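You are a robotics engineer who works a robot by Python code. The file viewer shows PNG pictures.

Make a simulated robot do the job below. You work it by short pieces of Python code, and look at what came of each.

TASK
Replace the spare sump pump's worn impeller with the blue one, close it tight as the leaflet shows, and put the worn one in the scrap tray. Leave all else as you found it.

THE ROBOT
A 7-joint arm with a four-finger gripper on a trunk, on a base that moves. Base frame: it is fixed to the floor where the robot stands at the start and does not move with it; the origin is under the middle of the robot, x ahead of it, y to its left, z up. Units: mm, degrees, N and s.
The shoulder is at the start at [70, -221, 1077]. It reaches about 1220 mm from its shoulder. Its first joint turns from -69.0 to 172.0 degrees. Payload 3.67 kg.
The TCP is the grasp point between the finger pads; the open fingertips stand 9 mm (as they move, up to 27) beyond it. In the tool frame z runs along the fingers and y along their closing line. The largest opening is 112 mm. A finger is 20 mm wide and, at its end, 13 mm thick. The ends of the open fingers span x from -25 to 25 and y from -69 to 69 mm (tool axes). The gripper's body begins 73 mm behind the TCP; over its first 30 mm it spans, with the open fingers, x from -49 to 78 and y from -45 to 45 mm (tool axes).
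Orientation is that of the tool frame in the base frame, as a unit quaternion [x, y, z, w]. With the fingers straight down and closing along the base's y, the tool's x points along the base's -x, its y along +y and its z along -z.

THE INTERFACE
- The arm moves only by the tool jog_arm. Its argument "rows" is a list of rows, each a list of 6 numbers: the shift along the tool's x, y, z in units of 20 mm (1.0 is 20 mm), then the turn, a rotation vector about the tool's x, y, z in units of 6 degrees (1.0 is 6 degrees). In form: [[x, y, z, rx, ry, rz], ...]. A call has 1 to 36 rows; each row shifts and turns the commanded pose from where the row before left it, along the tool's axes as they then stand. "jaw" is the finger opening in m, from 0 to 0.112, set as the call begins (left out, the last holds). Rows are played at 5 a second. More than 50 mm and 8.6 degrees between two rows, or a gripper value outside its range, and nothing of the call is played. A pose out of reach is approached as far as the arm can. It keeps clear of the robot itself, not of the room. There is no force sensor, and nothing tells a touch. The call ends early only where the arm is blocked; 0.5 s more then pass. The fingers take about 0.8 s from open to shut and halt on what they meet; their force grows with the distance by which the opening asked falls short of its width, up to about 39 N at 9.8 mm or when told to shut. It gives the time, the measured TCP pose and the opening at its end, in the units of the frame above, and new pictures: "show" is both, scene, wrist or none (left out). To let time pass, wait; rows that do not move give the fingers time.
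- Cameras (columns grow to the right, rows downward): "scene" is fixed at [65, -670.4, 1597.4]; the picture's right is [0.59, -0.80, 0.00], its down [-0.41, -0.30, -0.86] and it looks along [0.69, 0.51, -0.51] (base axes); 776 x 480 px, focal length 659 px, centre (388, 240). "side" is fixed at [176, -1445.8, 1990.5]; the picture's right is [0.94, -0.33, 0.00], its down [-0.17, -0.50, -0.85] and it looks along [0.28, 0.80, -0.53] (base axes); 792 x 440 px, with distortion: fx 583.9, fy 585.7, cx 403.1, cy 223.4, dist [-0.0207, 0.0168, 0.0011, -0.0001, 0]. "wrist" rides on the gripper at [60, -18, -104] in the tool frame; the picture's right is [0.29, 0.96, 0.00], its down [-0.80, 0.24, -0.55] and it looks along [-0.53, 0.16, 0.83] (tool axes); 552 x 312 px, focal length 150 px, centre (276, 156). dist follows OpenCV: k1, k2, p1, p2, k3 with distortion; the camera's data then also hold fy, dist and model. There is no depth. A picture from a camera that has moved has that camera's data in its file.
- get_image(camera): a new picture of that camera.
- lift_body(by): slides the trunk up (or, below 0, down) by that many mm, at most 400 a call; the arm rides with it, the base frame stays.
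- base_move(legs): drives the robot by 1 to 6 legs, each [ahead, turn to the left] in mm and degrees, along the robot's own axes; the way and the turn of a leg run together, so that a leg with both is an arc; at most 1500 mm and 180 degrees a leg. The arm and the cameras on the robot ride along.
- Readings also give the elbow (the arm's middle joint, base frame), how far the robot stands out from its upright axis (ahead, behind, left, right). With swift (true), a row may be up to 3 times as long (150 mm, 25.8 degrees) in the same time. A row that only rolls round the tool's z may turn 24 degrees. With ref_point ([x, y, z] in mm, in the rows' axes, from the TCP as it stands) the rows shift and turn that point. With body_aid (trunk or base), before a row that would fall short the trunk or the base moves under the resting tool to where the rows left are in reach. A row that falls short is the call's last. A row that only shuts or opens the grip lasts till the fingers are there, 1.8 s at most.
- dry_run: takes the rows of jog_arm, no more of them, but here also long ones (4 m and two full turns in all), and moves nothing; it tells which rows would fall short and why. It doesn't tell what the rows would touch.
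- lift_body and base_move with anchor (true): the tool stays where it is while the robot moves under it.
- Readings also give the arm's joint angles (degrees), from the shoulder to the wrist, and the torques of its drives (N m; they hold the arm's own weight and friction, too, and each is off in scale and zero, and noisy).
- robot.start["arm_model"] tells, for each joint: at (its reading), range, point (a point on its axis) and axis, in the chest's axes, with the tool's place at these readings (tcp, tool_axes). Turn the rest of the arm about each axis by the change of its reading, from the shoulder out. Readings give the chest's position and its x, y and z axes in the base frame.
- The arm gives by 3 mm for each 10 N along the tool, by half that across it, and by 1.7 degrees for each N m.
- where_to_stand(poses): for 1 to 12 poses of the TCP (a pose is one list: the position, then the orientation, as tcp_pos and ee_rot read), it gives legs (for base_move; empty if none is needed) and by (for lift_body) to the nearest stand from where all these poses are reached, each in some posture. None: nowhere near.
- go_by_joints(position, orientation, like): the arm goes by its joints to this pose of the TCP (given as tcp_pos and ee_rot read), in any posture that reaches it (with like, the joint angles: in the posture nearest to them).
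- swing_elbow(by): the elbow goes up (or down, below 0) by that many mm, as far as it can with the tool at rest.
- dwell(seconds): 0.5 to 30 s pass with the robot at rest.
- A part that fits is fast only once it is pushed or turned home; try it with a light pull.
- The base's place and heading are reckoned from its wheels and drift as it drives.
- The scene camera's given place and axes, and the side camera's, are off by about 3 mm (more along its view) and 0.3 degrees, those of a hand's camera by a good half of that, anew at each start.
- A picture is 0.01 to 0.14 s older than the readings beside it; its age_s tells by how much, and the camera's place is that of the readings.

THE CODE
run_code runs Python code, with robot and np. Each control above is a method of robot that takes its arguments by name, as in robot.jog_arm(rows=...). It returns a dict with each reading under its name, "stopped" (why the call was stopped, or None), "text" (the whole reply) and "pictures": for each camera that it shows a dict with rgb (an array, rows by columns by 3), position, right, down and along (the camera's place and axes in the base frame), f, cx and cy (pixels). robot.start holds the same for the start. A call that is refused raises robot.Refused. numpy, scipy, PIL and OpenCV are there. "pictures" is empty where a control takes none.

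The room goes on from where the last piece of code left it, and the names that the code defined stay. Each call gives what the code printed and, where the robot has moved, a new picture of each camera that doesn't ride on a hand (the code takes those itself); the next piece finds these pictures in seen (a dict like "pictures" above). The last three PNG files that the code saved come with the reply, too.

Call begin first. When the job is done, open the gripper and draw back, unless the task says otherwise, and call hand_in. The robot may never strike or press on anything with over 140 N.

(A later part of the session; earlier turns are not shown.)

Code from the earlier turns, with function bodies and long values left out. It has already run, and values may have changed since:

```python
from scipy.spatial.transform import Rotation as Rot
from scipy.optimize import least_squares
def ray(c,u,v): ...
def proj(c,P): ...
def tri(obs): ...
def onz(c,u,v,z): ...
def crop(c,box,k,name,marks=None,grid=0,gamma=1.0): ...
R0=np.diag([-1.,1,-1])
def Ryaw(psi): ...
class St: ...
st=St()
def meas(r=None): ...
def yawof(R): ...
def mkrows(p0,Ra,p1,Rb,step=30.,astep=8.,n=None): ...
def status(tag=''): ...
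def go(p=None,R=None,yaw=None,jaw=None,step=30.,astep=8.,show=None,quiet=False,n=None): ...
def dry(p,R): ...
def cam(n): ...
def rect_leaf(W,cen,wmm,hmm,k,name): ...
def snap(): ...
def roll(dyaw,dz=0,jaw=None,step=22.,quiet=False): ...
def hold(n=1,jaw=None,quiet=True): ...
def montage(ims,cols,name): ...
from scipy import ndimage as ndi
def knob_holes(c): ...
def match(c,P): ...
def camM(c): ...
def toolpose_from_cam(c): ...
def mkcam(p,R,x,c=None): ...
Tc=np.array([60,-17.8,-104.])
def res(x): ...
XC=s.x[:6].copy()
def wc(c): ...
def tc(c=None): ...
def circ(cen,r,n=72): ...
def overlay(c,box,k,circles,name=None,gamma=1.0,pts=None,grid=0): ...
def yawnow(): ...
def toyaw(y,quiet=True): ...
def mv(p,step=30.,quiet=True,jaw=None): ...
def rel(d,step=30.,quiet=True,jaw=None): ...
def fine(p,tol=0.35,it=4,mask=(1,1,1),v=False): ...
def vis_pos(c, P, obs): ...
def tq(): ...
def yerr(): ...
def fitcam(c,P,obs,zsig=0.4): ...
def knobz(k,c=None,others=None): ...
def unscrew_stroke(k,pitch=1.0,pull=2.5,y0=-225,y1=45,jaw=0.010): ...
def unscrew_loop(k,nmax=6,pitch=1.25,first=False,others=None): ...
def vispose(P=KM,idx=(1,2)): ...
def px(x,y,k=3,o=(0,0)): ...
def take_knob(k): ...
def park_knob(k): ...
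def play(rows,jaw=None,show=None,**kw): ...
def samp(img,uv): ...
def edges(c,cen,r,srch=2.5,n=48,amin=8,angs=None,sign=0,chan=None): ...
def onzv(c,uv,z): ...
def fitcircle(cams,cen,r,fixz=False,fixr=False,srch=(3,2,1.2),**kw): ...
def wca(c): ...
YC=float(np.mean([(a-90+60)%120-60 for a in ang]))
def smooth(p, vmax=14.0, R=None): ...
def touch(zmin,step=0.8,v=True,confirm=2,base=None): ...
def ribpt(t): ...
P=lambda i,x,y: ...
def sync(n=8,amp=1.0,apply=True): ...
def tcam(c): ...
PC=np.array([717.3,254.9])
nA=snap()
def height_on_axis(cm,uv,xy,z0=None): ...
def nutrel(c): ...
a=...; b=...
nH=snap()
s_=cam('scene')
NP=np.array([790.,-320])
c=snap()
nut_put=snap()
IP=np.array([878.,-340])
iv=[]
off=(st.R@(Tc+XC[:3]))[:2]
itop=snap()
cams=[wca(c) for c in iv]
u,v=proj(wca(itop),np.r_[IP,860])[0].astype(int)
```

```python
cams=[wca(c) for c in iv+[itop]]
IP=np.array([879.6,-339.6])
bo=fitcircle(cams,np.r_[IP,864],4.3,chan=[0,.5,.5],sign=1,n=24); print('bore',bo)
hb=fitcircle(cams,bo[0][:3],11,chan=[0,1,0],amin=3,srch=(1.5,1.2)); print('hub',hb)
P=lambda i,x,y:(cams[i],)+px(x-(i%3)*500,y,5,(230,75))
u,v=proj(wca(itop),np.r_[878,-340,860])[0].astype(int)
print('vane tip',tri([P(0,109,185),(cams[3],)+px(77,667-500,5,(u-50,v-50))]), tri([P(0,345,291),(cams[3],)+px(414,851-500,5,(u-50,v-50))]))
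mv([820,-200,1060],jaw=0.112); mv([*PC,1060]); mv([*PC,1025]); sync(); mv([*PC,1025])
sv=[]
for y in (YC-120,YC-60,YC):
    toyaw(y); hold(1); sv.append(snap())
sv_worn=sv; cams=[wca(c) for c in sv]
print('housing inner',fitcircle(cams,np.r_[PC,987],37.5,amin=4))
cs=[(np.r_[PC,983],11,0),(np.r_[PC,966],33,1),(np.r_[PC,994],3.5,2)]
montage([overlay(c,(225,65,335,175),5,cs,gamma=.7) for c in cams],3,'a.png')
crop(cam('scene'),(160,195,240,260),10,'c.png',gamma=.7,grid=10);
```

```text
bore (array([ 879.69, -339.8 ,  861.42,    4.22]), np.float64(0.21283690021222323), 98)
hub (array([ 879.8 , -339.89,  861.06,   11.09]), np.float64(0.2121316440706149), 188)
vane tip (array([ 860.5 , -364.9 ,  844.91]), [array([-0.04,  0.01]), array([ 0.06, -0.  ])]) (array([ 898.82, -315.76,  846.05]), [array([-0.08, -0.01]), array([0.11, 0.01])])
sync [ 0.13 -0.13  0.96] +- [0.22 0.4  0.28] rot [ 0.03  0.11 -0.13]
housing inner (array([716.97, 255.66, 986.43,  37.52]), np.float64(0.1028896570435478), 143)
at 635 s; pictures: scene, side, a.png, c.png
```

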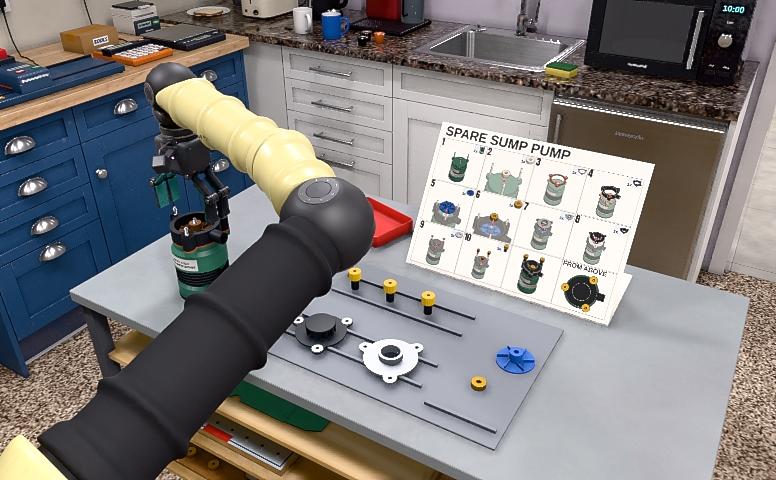

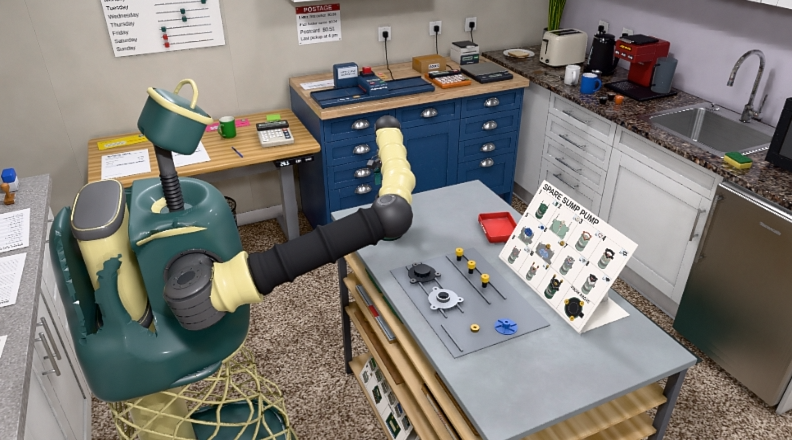

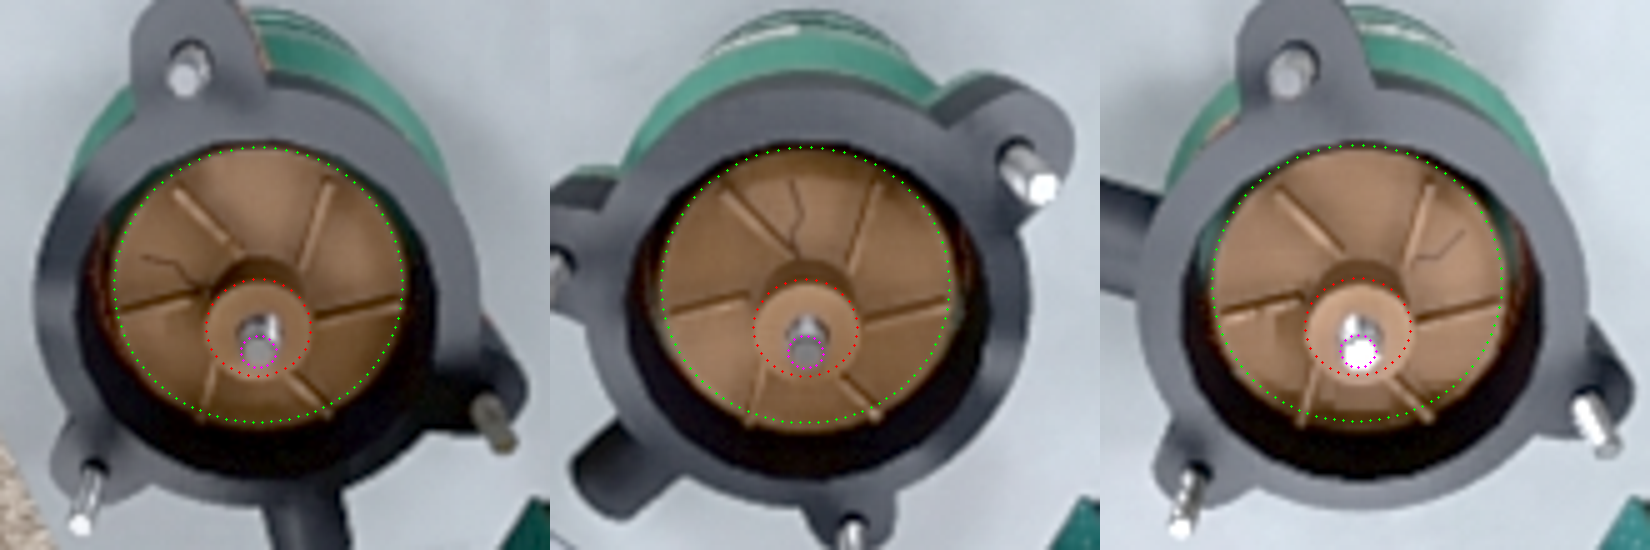

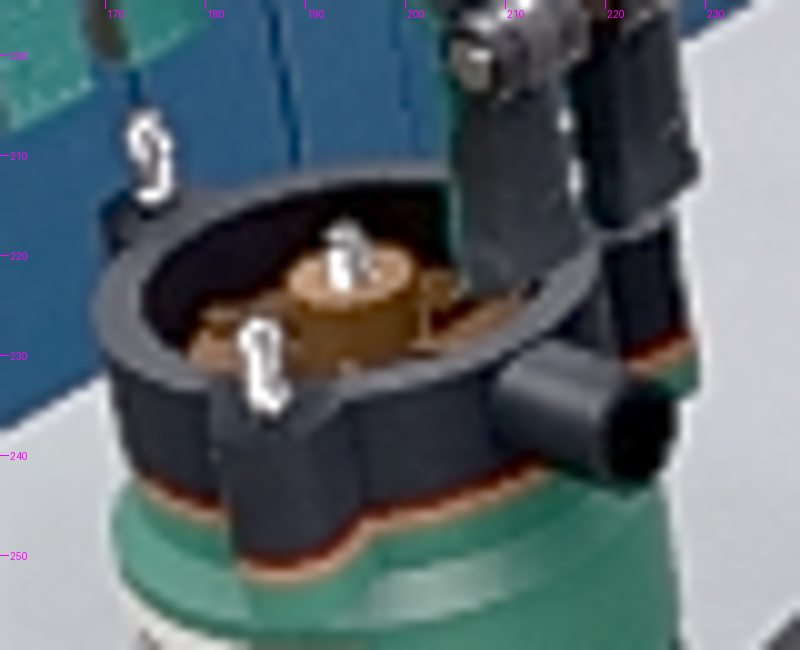

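```python
def house_rel(c):
    T=tcam(c)
    return fitcircle([T],[0,0,986.4-c['pc'][2]],37.5,fixr=True,amin=4,angs=np.r_[np.arange(135,250,4),np.arange(-20,25,4)])
def toolxy_to_base(v): return st.R@R0.T@np.array([v[0],v[1],0.])
toyaw(45); hold(5,jaw=0.026); mv([*PC,1019],step=3); hold(1); c=snap(); h=house_rel(c); print(h)
rel(toolxy_to_base(h[0])*0.8); hold(1); c=snap(); print(house_rel(c), st.p)
print(touch(1006.6,step=1.55,base=0)); status()
wA=snap(); print(house_rel(wA)); sA=cam('scene')
hold(5,jaw=0.008); wB=snap(); status('grip')
montage([crop(sA,(155,170,255,270),5,None,gamma=.6),crop(wA,(230,80,330,180),5,None,gamma=.6),crop(wB,(230,80,330,180),5,None,gamma=.6)],3,'a.png')
```

```text
(array([ -0.16,   0.58, -33.36,  37.5 ]), np.float64(0.12959959592915737), 40)
(array([ -0.15,   0.58, -33.58,  37.5 ]), np.float64(0.10319128140828582), 39) [ 716.91  255.08 1019.04]
1017.5:+0.2 1016.0:-0.0 1014.5:-0.7 1013.0:-0.3 1011.5:-1.0 1010.0:-1.1 1008.5:+0.6 1007.0:-0.3
False
 t=644.3 p [ 718.3  256.1 1006.7] err [ 1.39  1.03 -0.34] yaw 45.0 rerr [-0.11 -0.04  0.03] w 25.6 j7 -147.3 stop None
(array([ -0.27,   0.27, -20.77,  37.5 ]), np.float64(0.1251370237615177), 41)
grip t=645.6 p [ 717.8  256.  1006.7] err [ 0.89  0.92 -0.34] yaw 45.0 rerr [-0.11 -0.04  0.03] w 18.3 j7 -147.3 stop None
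at 646 s; pictures: scene, side, a.png
```

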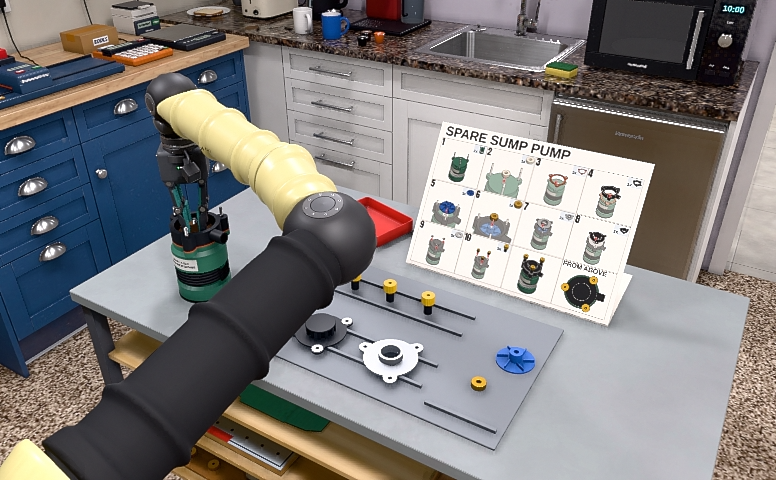

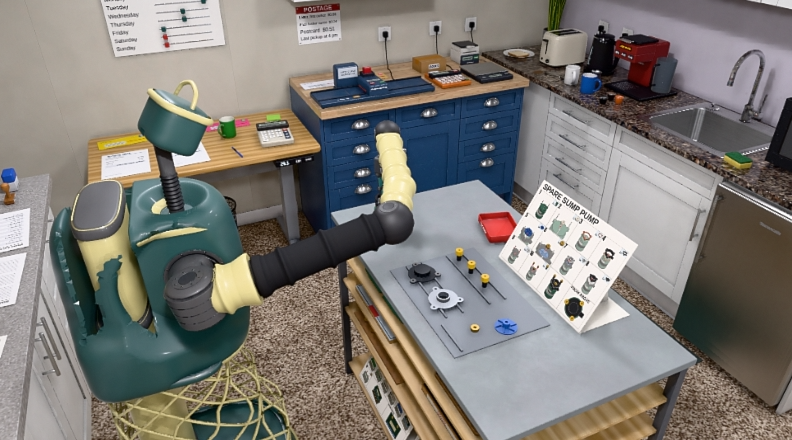

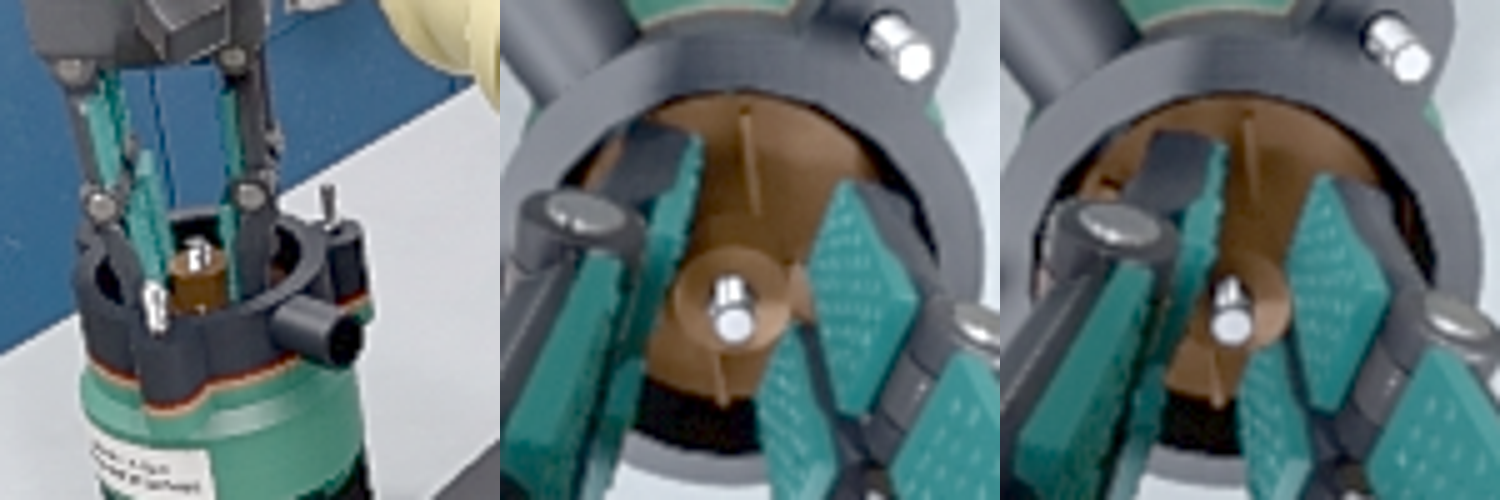

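```python
imp_ref=dict(pc=st.p.copy(),R=st.R.copy(),snap=wB)
ims=[];ws=[]
for d in (3,7,8,8):
    rel([0,0,d],step=1.5); hold(2); status(); ims.append(cam('scene')); ws.append(snap())
montage([crop(c,(155,170,245,260),4,None,gamma=.6) for c in ims]+[crop(c,(232,75,322,165),4,None,gamma=.6) for c in ws],4,'a.png')
```

```text
t=646.8 p [ 717.6  256.3 1009. ] err [ 0.69  1.22 -1.04] yaw 45.0 rerr [-0.11 -0.04  0.03] w 18.3 j7 -147.4 stop None
 t=648.8 p [ 717.6  255.3 1017. ] err [ 0.69  0.22 -0.04] yaw 45.0 rerr [-0.11 -0.04  0.03] w 18.3 j7 -147.4 stop None
 t=650.9 p [ 716.5  255.2 1025. ] err [-0.41  0.12 -0.04] yaw 45.0 rerr [-0.11 -0.04  0.03] w 18.3 j7 -147.5 stop None
 t=652.9 p [ 717.   253.5 1033.8] err [ 0.09 -1.58  0.76] yaw 45.0 rerr [-0.11 -0.04  0.03] w 18.3 j7 -147.7 stop None
at 653 s; pictures: scene, side, a.png
```

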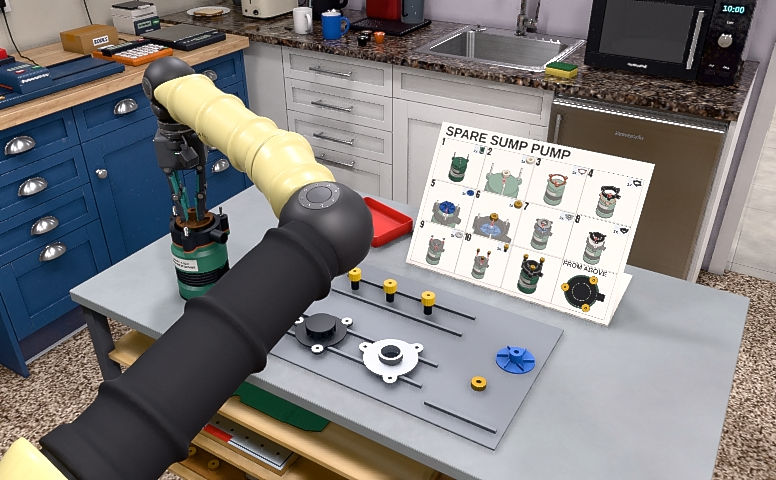

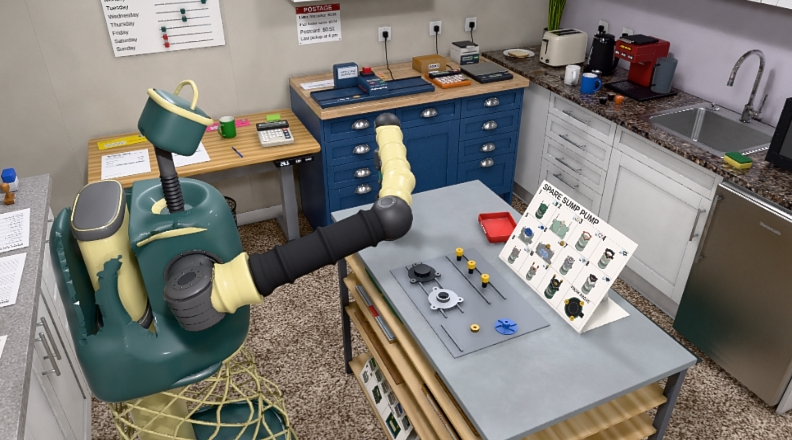

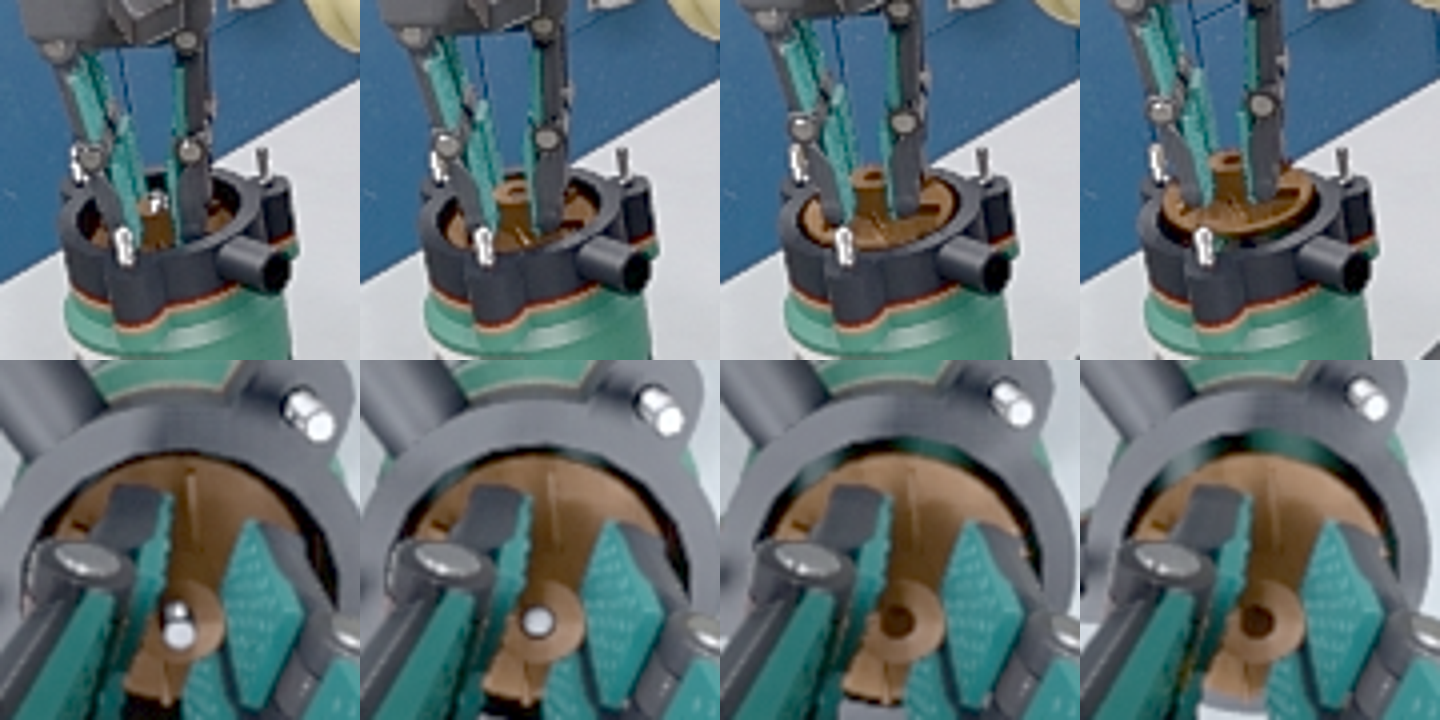

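```python
ims=[];ws=[]
for d in (7,12,25):
    rel([0,0,d],step=2 if d<20 else 5); hold(2); status(); ims.append(cam('scene')); ws.append(snap())
worn_held=ws
off=(st.R@(Tc+XC[:3]))[:2]
smooth([*(PC-off),st.p[2]],vmax=10); hold(1); c=snap()
u,v=proj(wca(c),np.r_[PC,975])[0].astype(int)
montage([crop(c_,(155,160,245,250),5,None,gamma=.6) for c_ in ims]+[crop(ws[-1],(232,70,322,160),5,None,gamma=.6),crop(c,(u-45,v-45,u+45,v+45),5,None,gamma=.6)],3,'a.png')
```

```text
t=654.4 p [ 716.3  254.8 1039.2] err [-0.61 -0.28 -0.84] yaw 45.0 rerr [-0.11 -0.04  0.03] w 18.3 j7 -147.9 stop None
 t=656.5 p [ 717.8  254.6 1052.4] err [ 0.89 -0.48  0.36] yaw 45.0 rerr [-0.11 -0.04  0.03] w 18.3 j7 -148.0 stop None
 t=658.3 p [ 718.4  253.5 1076.5] err [ 1.49 -1.58 -0.54] yaw 45.0 rerr [-0.11 -0.04  0.03] w 18.3 j7 -148.5 stop None
at 661 s; pictures: scene, side, a.png
```

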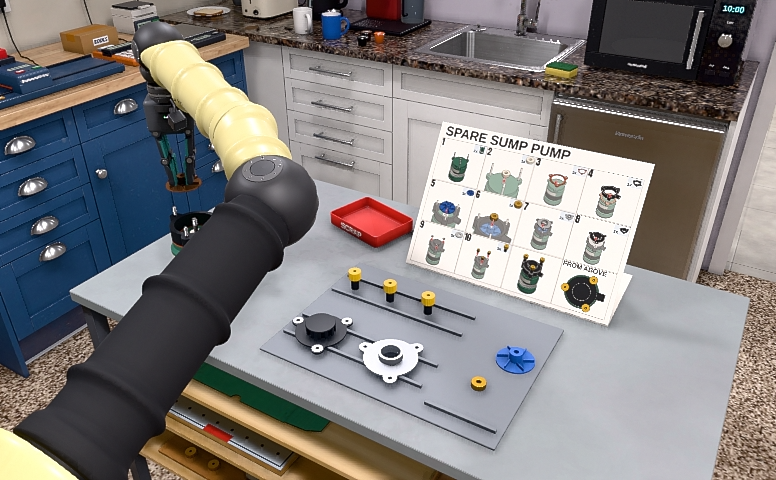

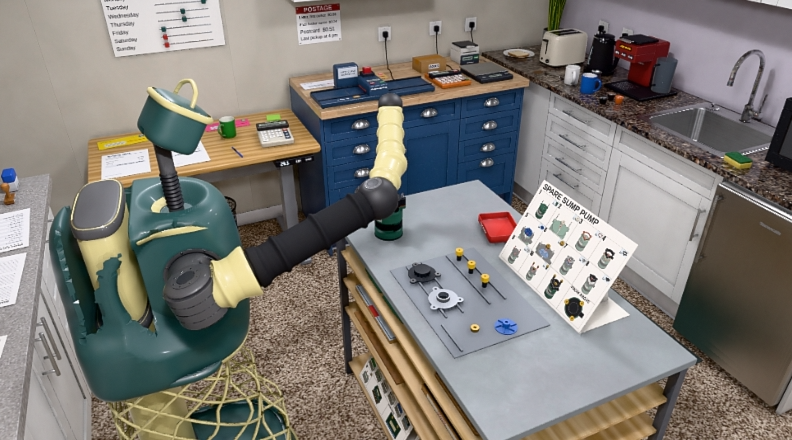

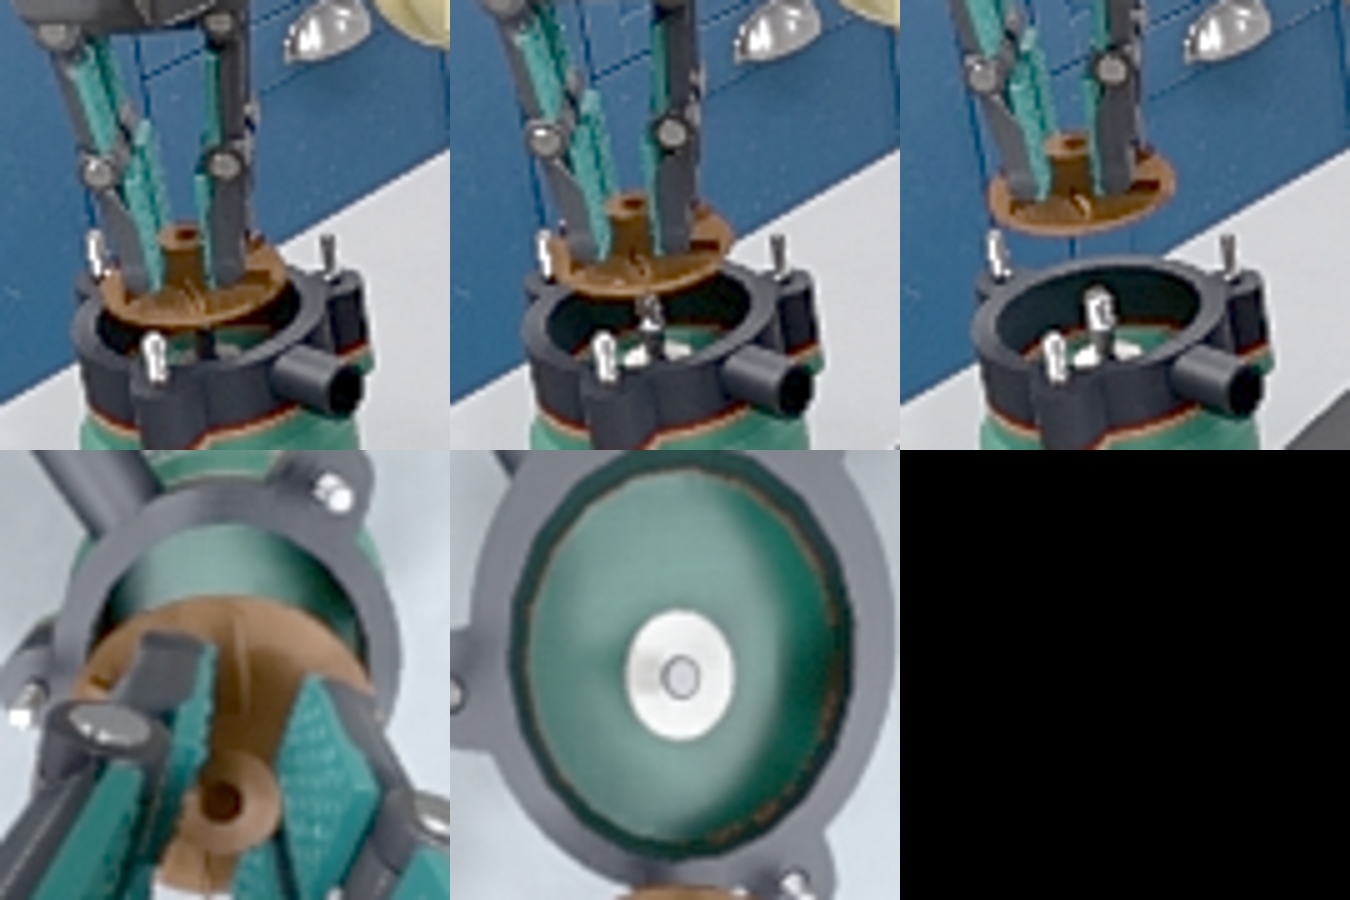

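```python
WP=np.array([955.,-280])
toyaw(-30); smooth([880,-200,1040],vmax=35); smooth([*WP,960],vmax=30); smooth([*WP,891],vmax=20); hold(1)
assert touch(876); z=meas()[0][2]; status()
rel([0,0,2.0]); hold(3,jaw=0.017); hold(3,jaw=0.024); hold(3,jaw=0.036); worn_put=snap(); print('worn put',st.p)
rel([0,0,50],step=12); hold(1); worn_top=snap()
mv([*IP,925]); toyaw(-10); sync(); mv([*IP,900],step=10); hold(1); c=snap()
T=tcam(c); b=fitcircle([T],[0,0,861.3-900],4.2,fixr=True,fixz=True,chan=[0,.5,.5],sign=1,n=24); print(b)
print(fitcircle([T],[0,0,844.3-900],33,fixr=True,fixz=True,chan=[-1,0,1],sign=-1))
montage([crop(x,(200,60,350,190),4,None,gamma=.8) for x in (worn_put,worn_top,c)],3,'a.png')
```

```text
890.2:-0.0 889.4:-0.6 888.6:+1.1 887.8:-1.7 887.0:-1.2 886.2:-0.3F 885.4:-0.2 884.6:-0.2 883.8:-1.8 883.0:-0.7F 882.2:-0.6 881.4:+1.0 880.6:+1.8F 879.8:+2.6F
 t=678.3 p [ 955.3 -280.8  882.4] err [ 0.29 -0.77  2.56] yaw -30.0 rerr [-0.03 -0.11 -0.02] w 18.3 j7 -120.6 stop None
worn put [ 955.01 -280.03  881.84]
sync [ 0.04 -0.65 -0.61] +- [0.21 0.11 0.25] rot [ 0.12  0.09 -0.3 ]
(array([ -0.53,   0.7 , -38.7 ,   4.2 ]), np.float64(0.08082347154464609), 26)
(array([ -0.62,   0.47, -55.7 ,  33.  ]), np.float64(0.15967319464905927), 32)
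at 691 s; pictures: scene, side, a.png
```

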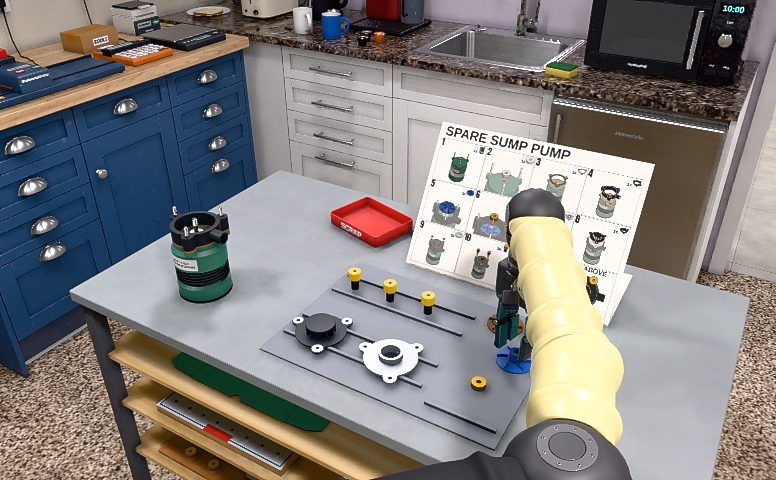

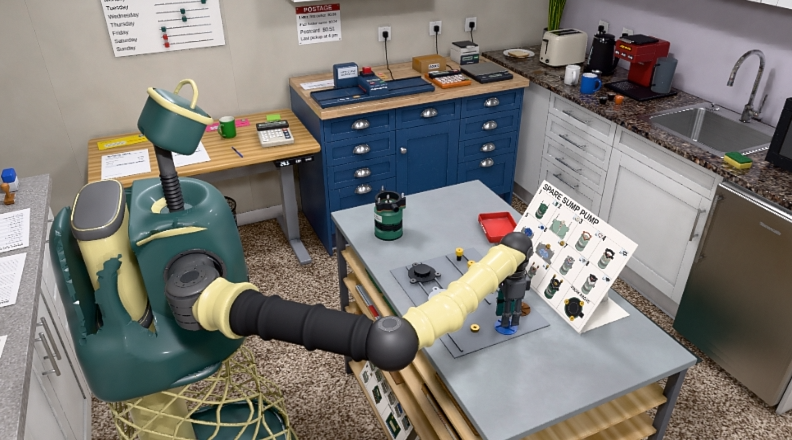

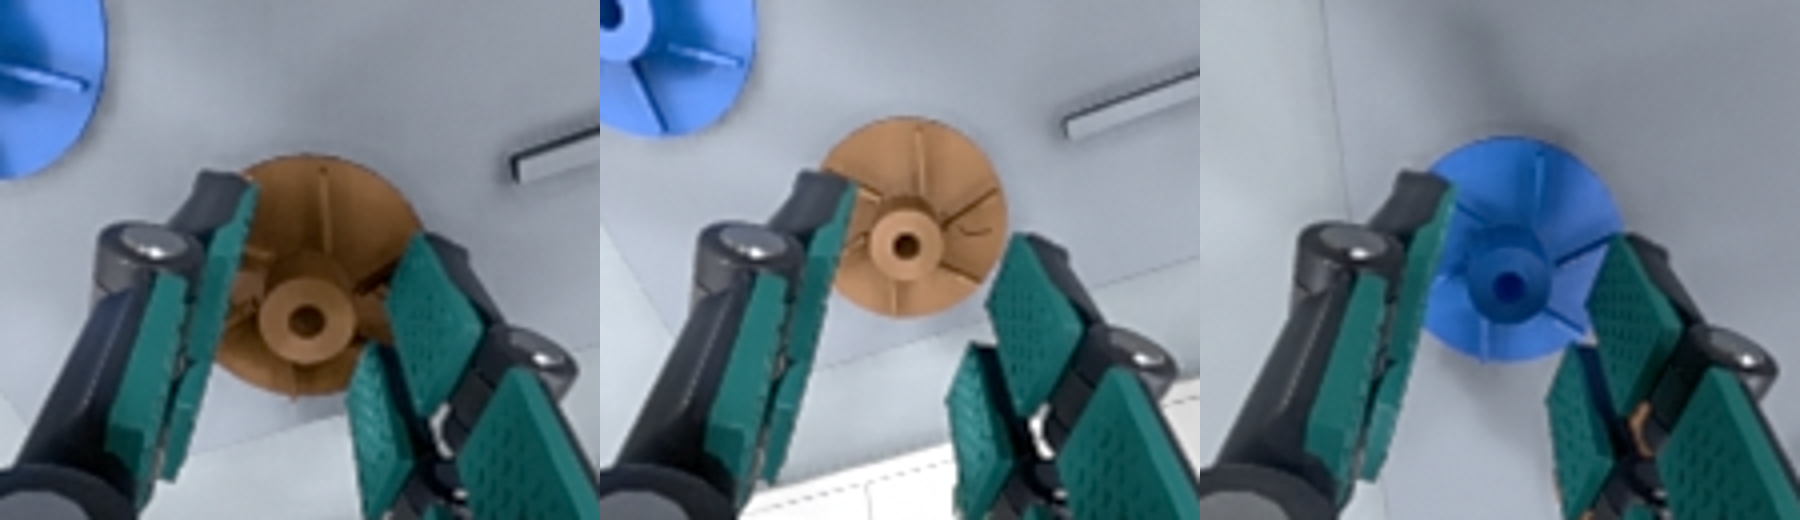

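```python
rel(toolxy_to_base(b[0])*0.9); mv([st.p[0],st.p[1],882.3],step=4); hold(1); status(); bA=snap()
hold(6,jaw=0.008); status('grip'); bB=snap()
rel([0,0,25],step=4); bH=snap()
def bore_rel(c,z=-22.5,**kw):
    T=tcam(c); return fitcircle([T],[0,0,z],4.2,fixr=True,fixz=True,sign=1,n=24,**kw)[0]
print('blue bore in hand',bore_rel(bH,chan=[0,.5,.5]),'worn',bore_rel(worn_held[-1],chan=[1,0,0]))
smooth([860,-250,1060],vmax=30); toyaw(45); smooth([*PC,1075],vmax=35); sync(); mv([*PC,1046],step=8); hold(2)
c=snap(); s_=cam('scene')
print('blue bore in hand',bore_rel(c,chan=[0,.5,.5]), fitcircle([tcam(c)],[0,0,-39.5],33,fixr=True,chan=[-1,0,1],sign=-1,angs=np.arange(150,225,4)))
print(house_rel(c), house_rel(worn_held[0]), house_rel(worn_held[1]))
montage([crop(s_,(155,160,255,260),5,None,gamma=.6),crop(c,(225,65,325,165),5,None,gamma=.6),crop(worn_held[0],(225,65,325,165),5,None,gamma=.6)],3,'a.png')
```

```text
t=692.8 p [ 879.1 -339.1  882.2] err [-0.15 -0.23 -0.13] yaw -10.3 rerr [ 0.12  0.1  -0.33] w 36.1 j7 -136.9 stop None
grip t=694.4 p [ 878.8 -338.9  882.6] err [-0.45 -0.03  0.27] yaw -9.8 rerr [0.24 0.09 0.24] w 19.1 j7 -137.3 stop None
blue bore in hand [ -1.11  -1.31 -22.5    4.2 ] worn [  1.48   0.34 -22.5    4.2 ]
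sync [104.58  17.7    0.49] +- [0.11 0.16 0.28] rot [  0.09  -0.21 -11.65]
blue bore in hand [  0.89   0.09 -22.5    4.2 ] (array([  1.01,   0.61, -45.98,  33.  ]), np.float64(0.12115443837851814), 21)
(array([  1.8 ,   1.57, -69.35,  37.5 ]), np.float64(0.3084785847806799), 21) (array([ -0.39,   0.18, -50.69,  37.5 ]), np.float64(0.1692229694340881), 41) (array([ -0.92,   0.88, -63.58,  37.5 ]), np.float64(0.19078736231021765), 38)
at 712 s; pictures: scene, side, a.png
```

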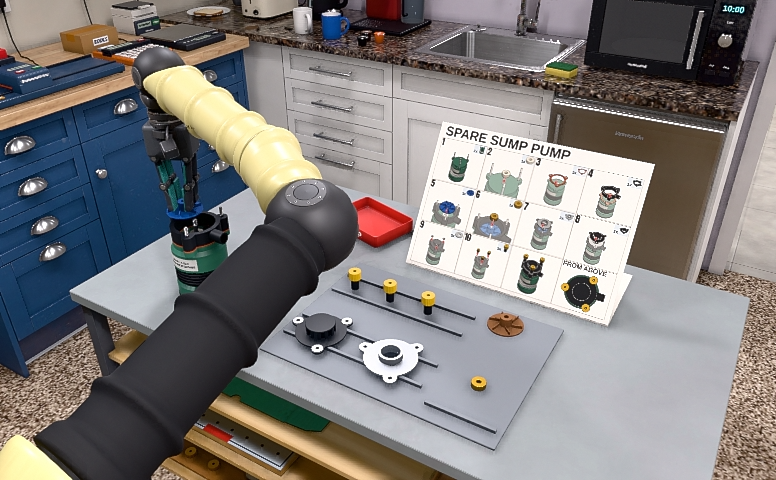

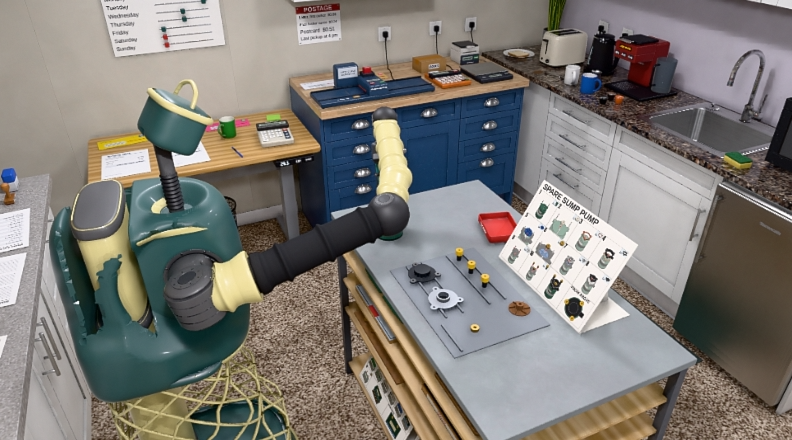

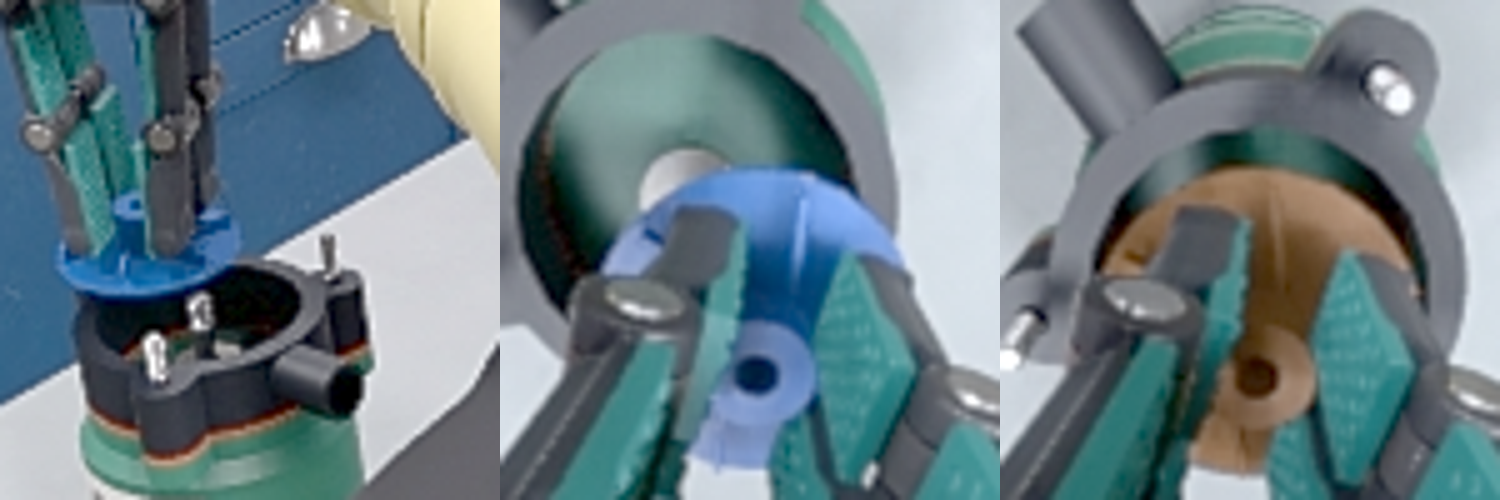

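```python
print(st.r['text'])
pm,Rm=meas(); st.p=pm; st.R=Ryaw(yawof(Rm))
rel([0,0,25],step=8); status()
_play2=play
def play(rows,jaw=None,show=None,**kw):
    r=_play2(rows,jaw,show,**kw)
    p,R=meas(); a=np.degrees(np.linalg.norm(Rot.from_matrix(R@st.R.T).as_rotvec()))
    if np.linalg.norm(p-st.p)>7 or a>2.5 or 'short' in r['text']:
        print('MISMATCH',p-st.p,a,r['text']); raise RuntimeError('mismatch')
    return r
# what a roll past the wrist's limit reports
print(robot.dry_run(rows=[[0,0,0,0,0,-3.5]]*4)['text'])
def syncR(n=8):
    A=[];E=[]
    for i in range(n):
        roll(3*(1 if i%2==0 else -1),dz=1.0*(1 if i%2==0 else -1),quiet=True); p,R=meas(); A.append(Rot.from_matrix(R@st.R.T).as_rotvec()); E.append(p-st.p)
    a=np.mean(A,0); print('syncR',np.degrees(a),np.degrees(np.std(A,0))/np.sqrt(n),np.mean(E,0))
    st.R=Rot.from_rotvec([0,0,a[2]]).as_matrix()@st.R; st.p=st.p+np.mean(E,0)
syncR()
mv([*PC,1072]); toyaw(45); sync()
```

```text
clock: 712.3
tcp_pos: [715.8, 276.9, 1048.6]
ee_rot: [-0.287, 0.958, 0.002, 0.002]
gripper_width: 18.8
joint angles: [102.1, -0.6, 95.7, 75.5, 100.3, 98.1, -135.9]
joint torques: [52.59, 2.64, 16.89, -2.44, 0.02, -0.23, 0.1]
elbow: [577.3, -178.7, 1193.9]
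joints allow a turn about the tool's z of: [330.0, -30.0]
trunk travel left (down, up): [-529.0, 311.0]
robot x, y, heading: [1.9, -1.3, -0.1]
stands out: [766.0, 280.0, 325.0, 300.0]
chest position: [-0.0, 0.1, 1080.0]
chest axes: [[1.0, 0.0, -0.0001], [0.0, 1.0, 0.0001], [0.0001, -0.0001, 1.0]]
 t=713.6 p [ 714.9  277.2 1071.3] err [-0.9  0.3 -2.3] yaw 33.4 rerr [ 0.14 -0.08 -0.  ] w 18.8 j7 -136.3 stop None
would fall short: row 2, 3, 4 (row 2: joint 7 at its end (1 is at the shoulder); short by 0.0 mm and 5.0 degrees; another posture of the arm reaches the last pose; with body_aid the robot looks for a place from which the rows are in reach)
syncR [ 0.09 -0.05  0.14] [0.03 0.04 0.02] [-0.11 -0.25 -2.56]
sync [-0.51 -0.7   0.31] +- [0.25 0.29 0.2 ] rot [ 0.17  0.19 -0.33]
at 724 s; pictures: scene, side
```

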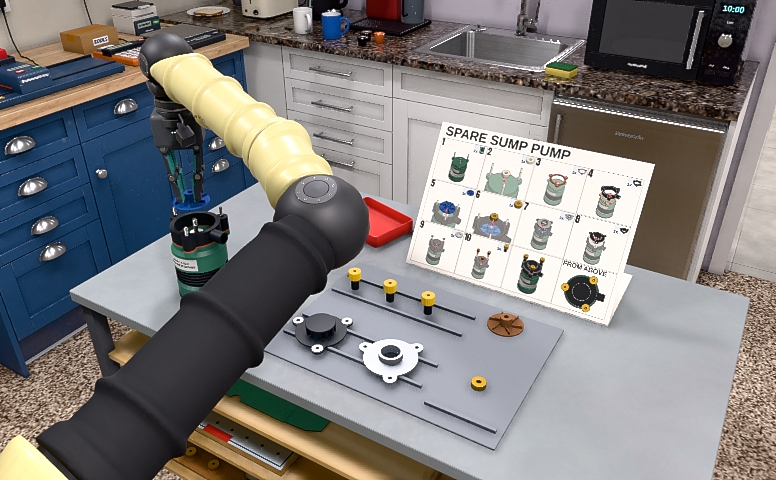

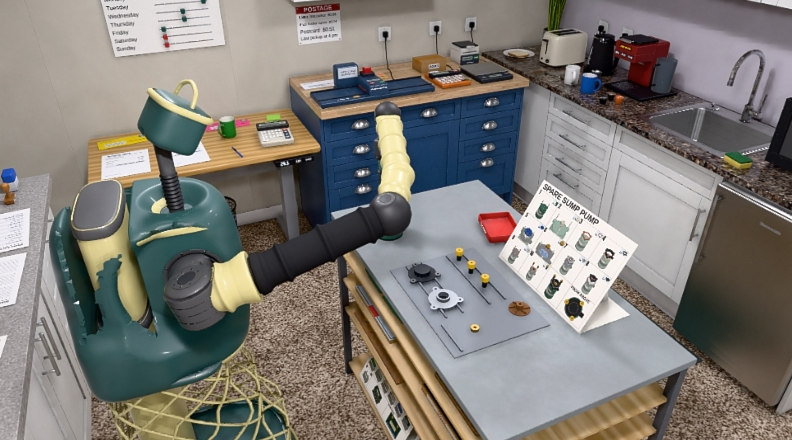

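```python
mv([*PC,1052],step=6); hold(2); c=snap(); s_=cam('scene')
for nm,x in (('before',bH),('now',c)):
    T=tcam(x)
    print(nm,'bore',bore_rel(x,chan=[0,.5,.5]),'disc',fitcircle([T],[0,0,-39.5],33,fixr=True,fixz=True,chan=[-1,0,1],sign=-1,angs=np.r_[np.arange(140,240,4),np.arange(-15,12,3)]))
print(house_rel(c),house_rel(worn_held[1]),worn_held[1]['pc'])
cs=[([0,0,-39.5],33,0),([0,0,-22.5],11,1),([0,0,-22.5],4.2,1)]
montage([overlay(tcam(x),(225,70,335,170),5,cs,gamma=.7) for x in (bH,c,worn_held[1])],3,'a.png')
crop(s_,(155,160,255,260),6,'b.png',gamma=.6);
```

```text
before bore [ -1.11  -1.31 -22.5    4.2 ] disc (array([  0.21,  -0.09, -39.5 ,  33.  ]), np.float64(0.0656897293334211), 35)
now bore [  0.89   0.24 -22.5    4.2 ] disc (array([ -0.27,   0.04, -39.5 ,  33.  ]), np.float64(0.19302729415893793), 33)
(array([ -1.1 ,  -0.91, -63.46,  37.5 ]), np.float64(0.15440607575341403), 39) (array([ -0.92,   0.88, -63.58,  37.5 ]), np.float64(0.19078736231021765), 38) [ 716.91  255.08 1052.04]
at 726 s; pictures: scene, side, a.png, b.png
```

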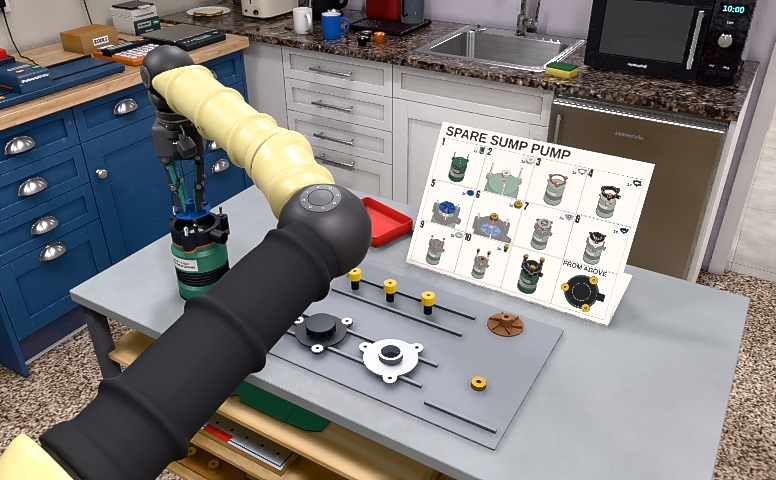

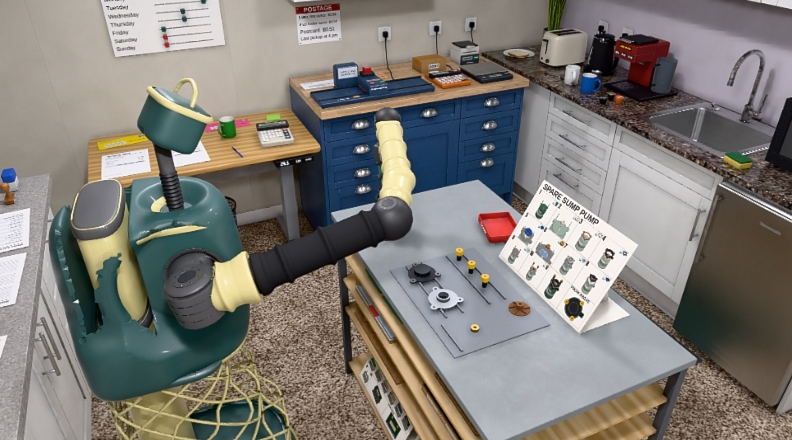

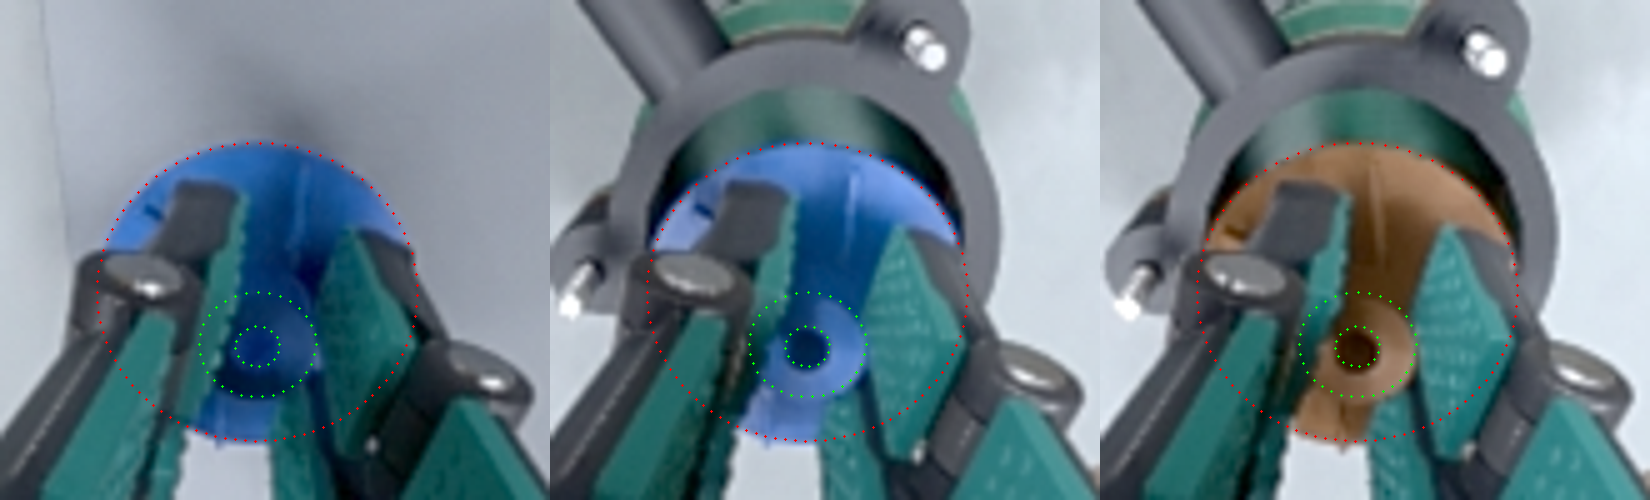

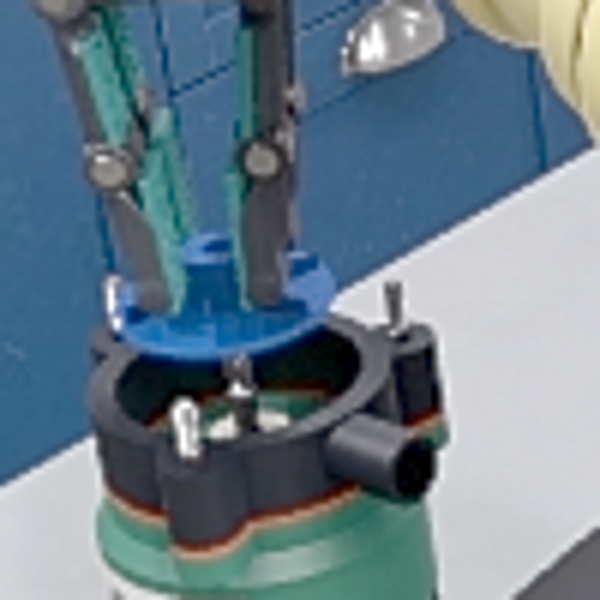

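```python
def patch_shift(ref,cur,uv,h=7,srch=5,mask=None):
    A=ref['rgb'].astype(float); B=cur['rgb'].astype(float)
    A=np.sqrt(A+10); B=np.sqrt(B+10)
    gy,gx=np.mgrid[-h:h+1,-h:h+1]; G=np.stack([gx+uv[0],gy+uv[1]],-1).astype(float)
    if mask is not None: G=G[mask(G[...,0],G[...,1])]
    def sm(I,d):
        x=np.stack([ndi.map_coordinates(I[...,i],[G[...,1]+d[1],G[...,0]+d[0]],order=1) for i in range(3)],-1)
        x=x-x.reshape(-1,3).mean(0); return x.ravel()/np.linalg.norm(x)
    A=ndi.gaussian_filter(A,(.6,.6,0)); B=ndi.gaussian_filter(B,(.6,.6,0))
    a=sm(A,(0,0)); best=max(((a@sm(B,(dx,dy)),dx,dy) for dx in range(-srch,srch+1) for dy in range(-srch,srch+1)))
    s=least_squares(lambda d:sm(B,d)-a,np.array(best[1:],float)+.01,diff_step=None,x_scale=1,method='lm')
    return s.x,1-np.sum(s.fun**2)/2
def reg(ref,cur,pts,h=7,solvez=False,v=True):
    # tool displacement (base xy) of cur from ref, from patches round known 3D points
    cr=mkcam(ref['pc'],ref['Rc'],XC); uv=proj(cr,pts); obs=[];W=[]
    dz=cur['pc'][2]-ref['pc'][2]
    for q in uv:
        d,sc=patch_shift(ref,cur,q,h); obs.append(q+d); W.append(sc)
    obs=np.array(obs); W=np.array(W); w=(W>0.8)[:,None]*1.
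    f=lambda x:np.r_[((proj(mkcam(ref['pc']+[x[0],x[1],x[2]],ref['Rc'],XC),pts)-obs)*w).ravel(),(x[2]-dz)*(0.5 if solvez else 20)]
    s=least_squares(f,[0,0,dz])
    if v: print('reg',s.x,'scores',W,'res',s.fun[:-1])
    return s.x
ST3=np.array([[675.4,225.2,1003.5],[763.4,233.4,1003.5],[712.8,305.8,1003.5]])
ref=worn_held[0]; pts=np.array([ST3[0],ST3[2],np.r_[ST3[0,:2],990],np.r_[ST3[2,:2],990]])
print(proj(mkcam(ref['pc'],ref['Rc'],XC),ST3))
pts=np.array([ST3[1],ST3[2],np.r_[ST3[2,:2],988]])
mv([*PC,1040.04],step=3); hold(2); c=snap()
cs=[(p,2.5,0) for p in ST3]
montage([overlay(mkcam(x['pc'],x['Rc'],XC,x),(200,40,350,190),5,cs,gamma=.7) for x in (ref,c)],2,'a.png')
print(house_rel(c),house_rel(ref))
```

```text
[[302.38  83.02]
 [226.35 135.23]
 [299.38 165.95]]
(array([ -0.14,   0.25, -52.94,  37.5 ]), np.float64(0.17988693639725284), 38) (array([ -0.39,   0.18, -50.69,  37.5 ]), np.float64(0.1692229694340881), 41)
at 727 s; pictures: scene, side, a.png
```

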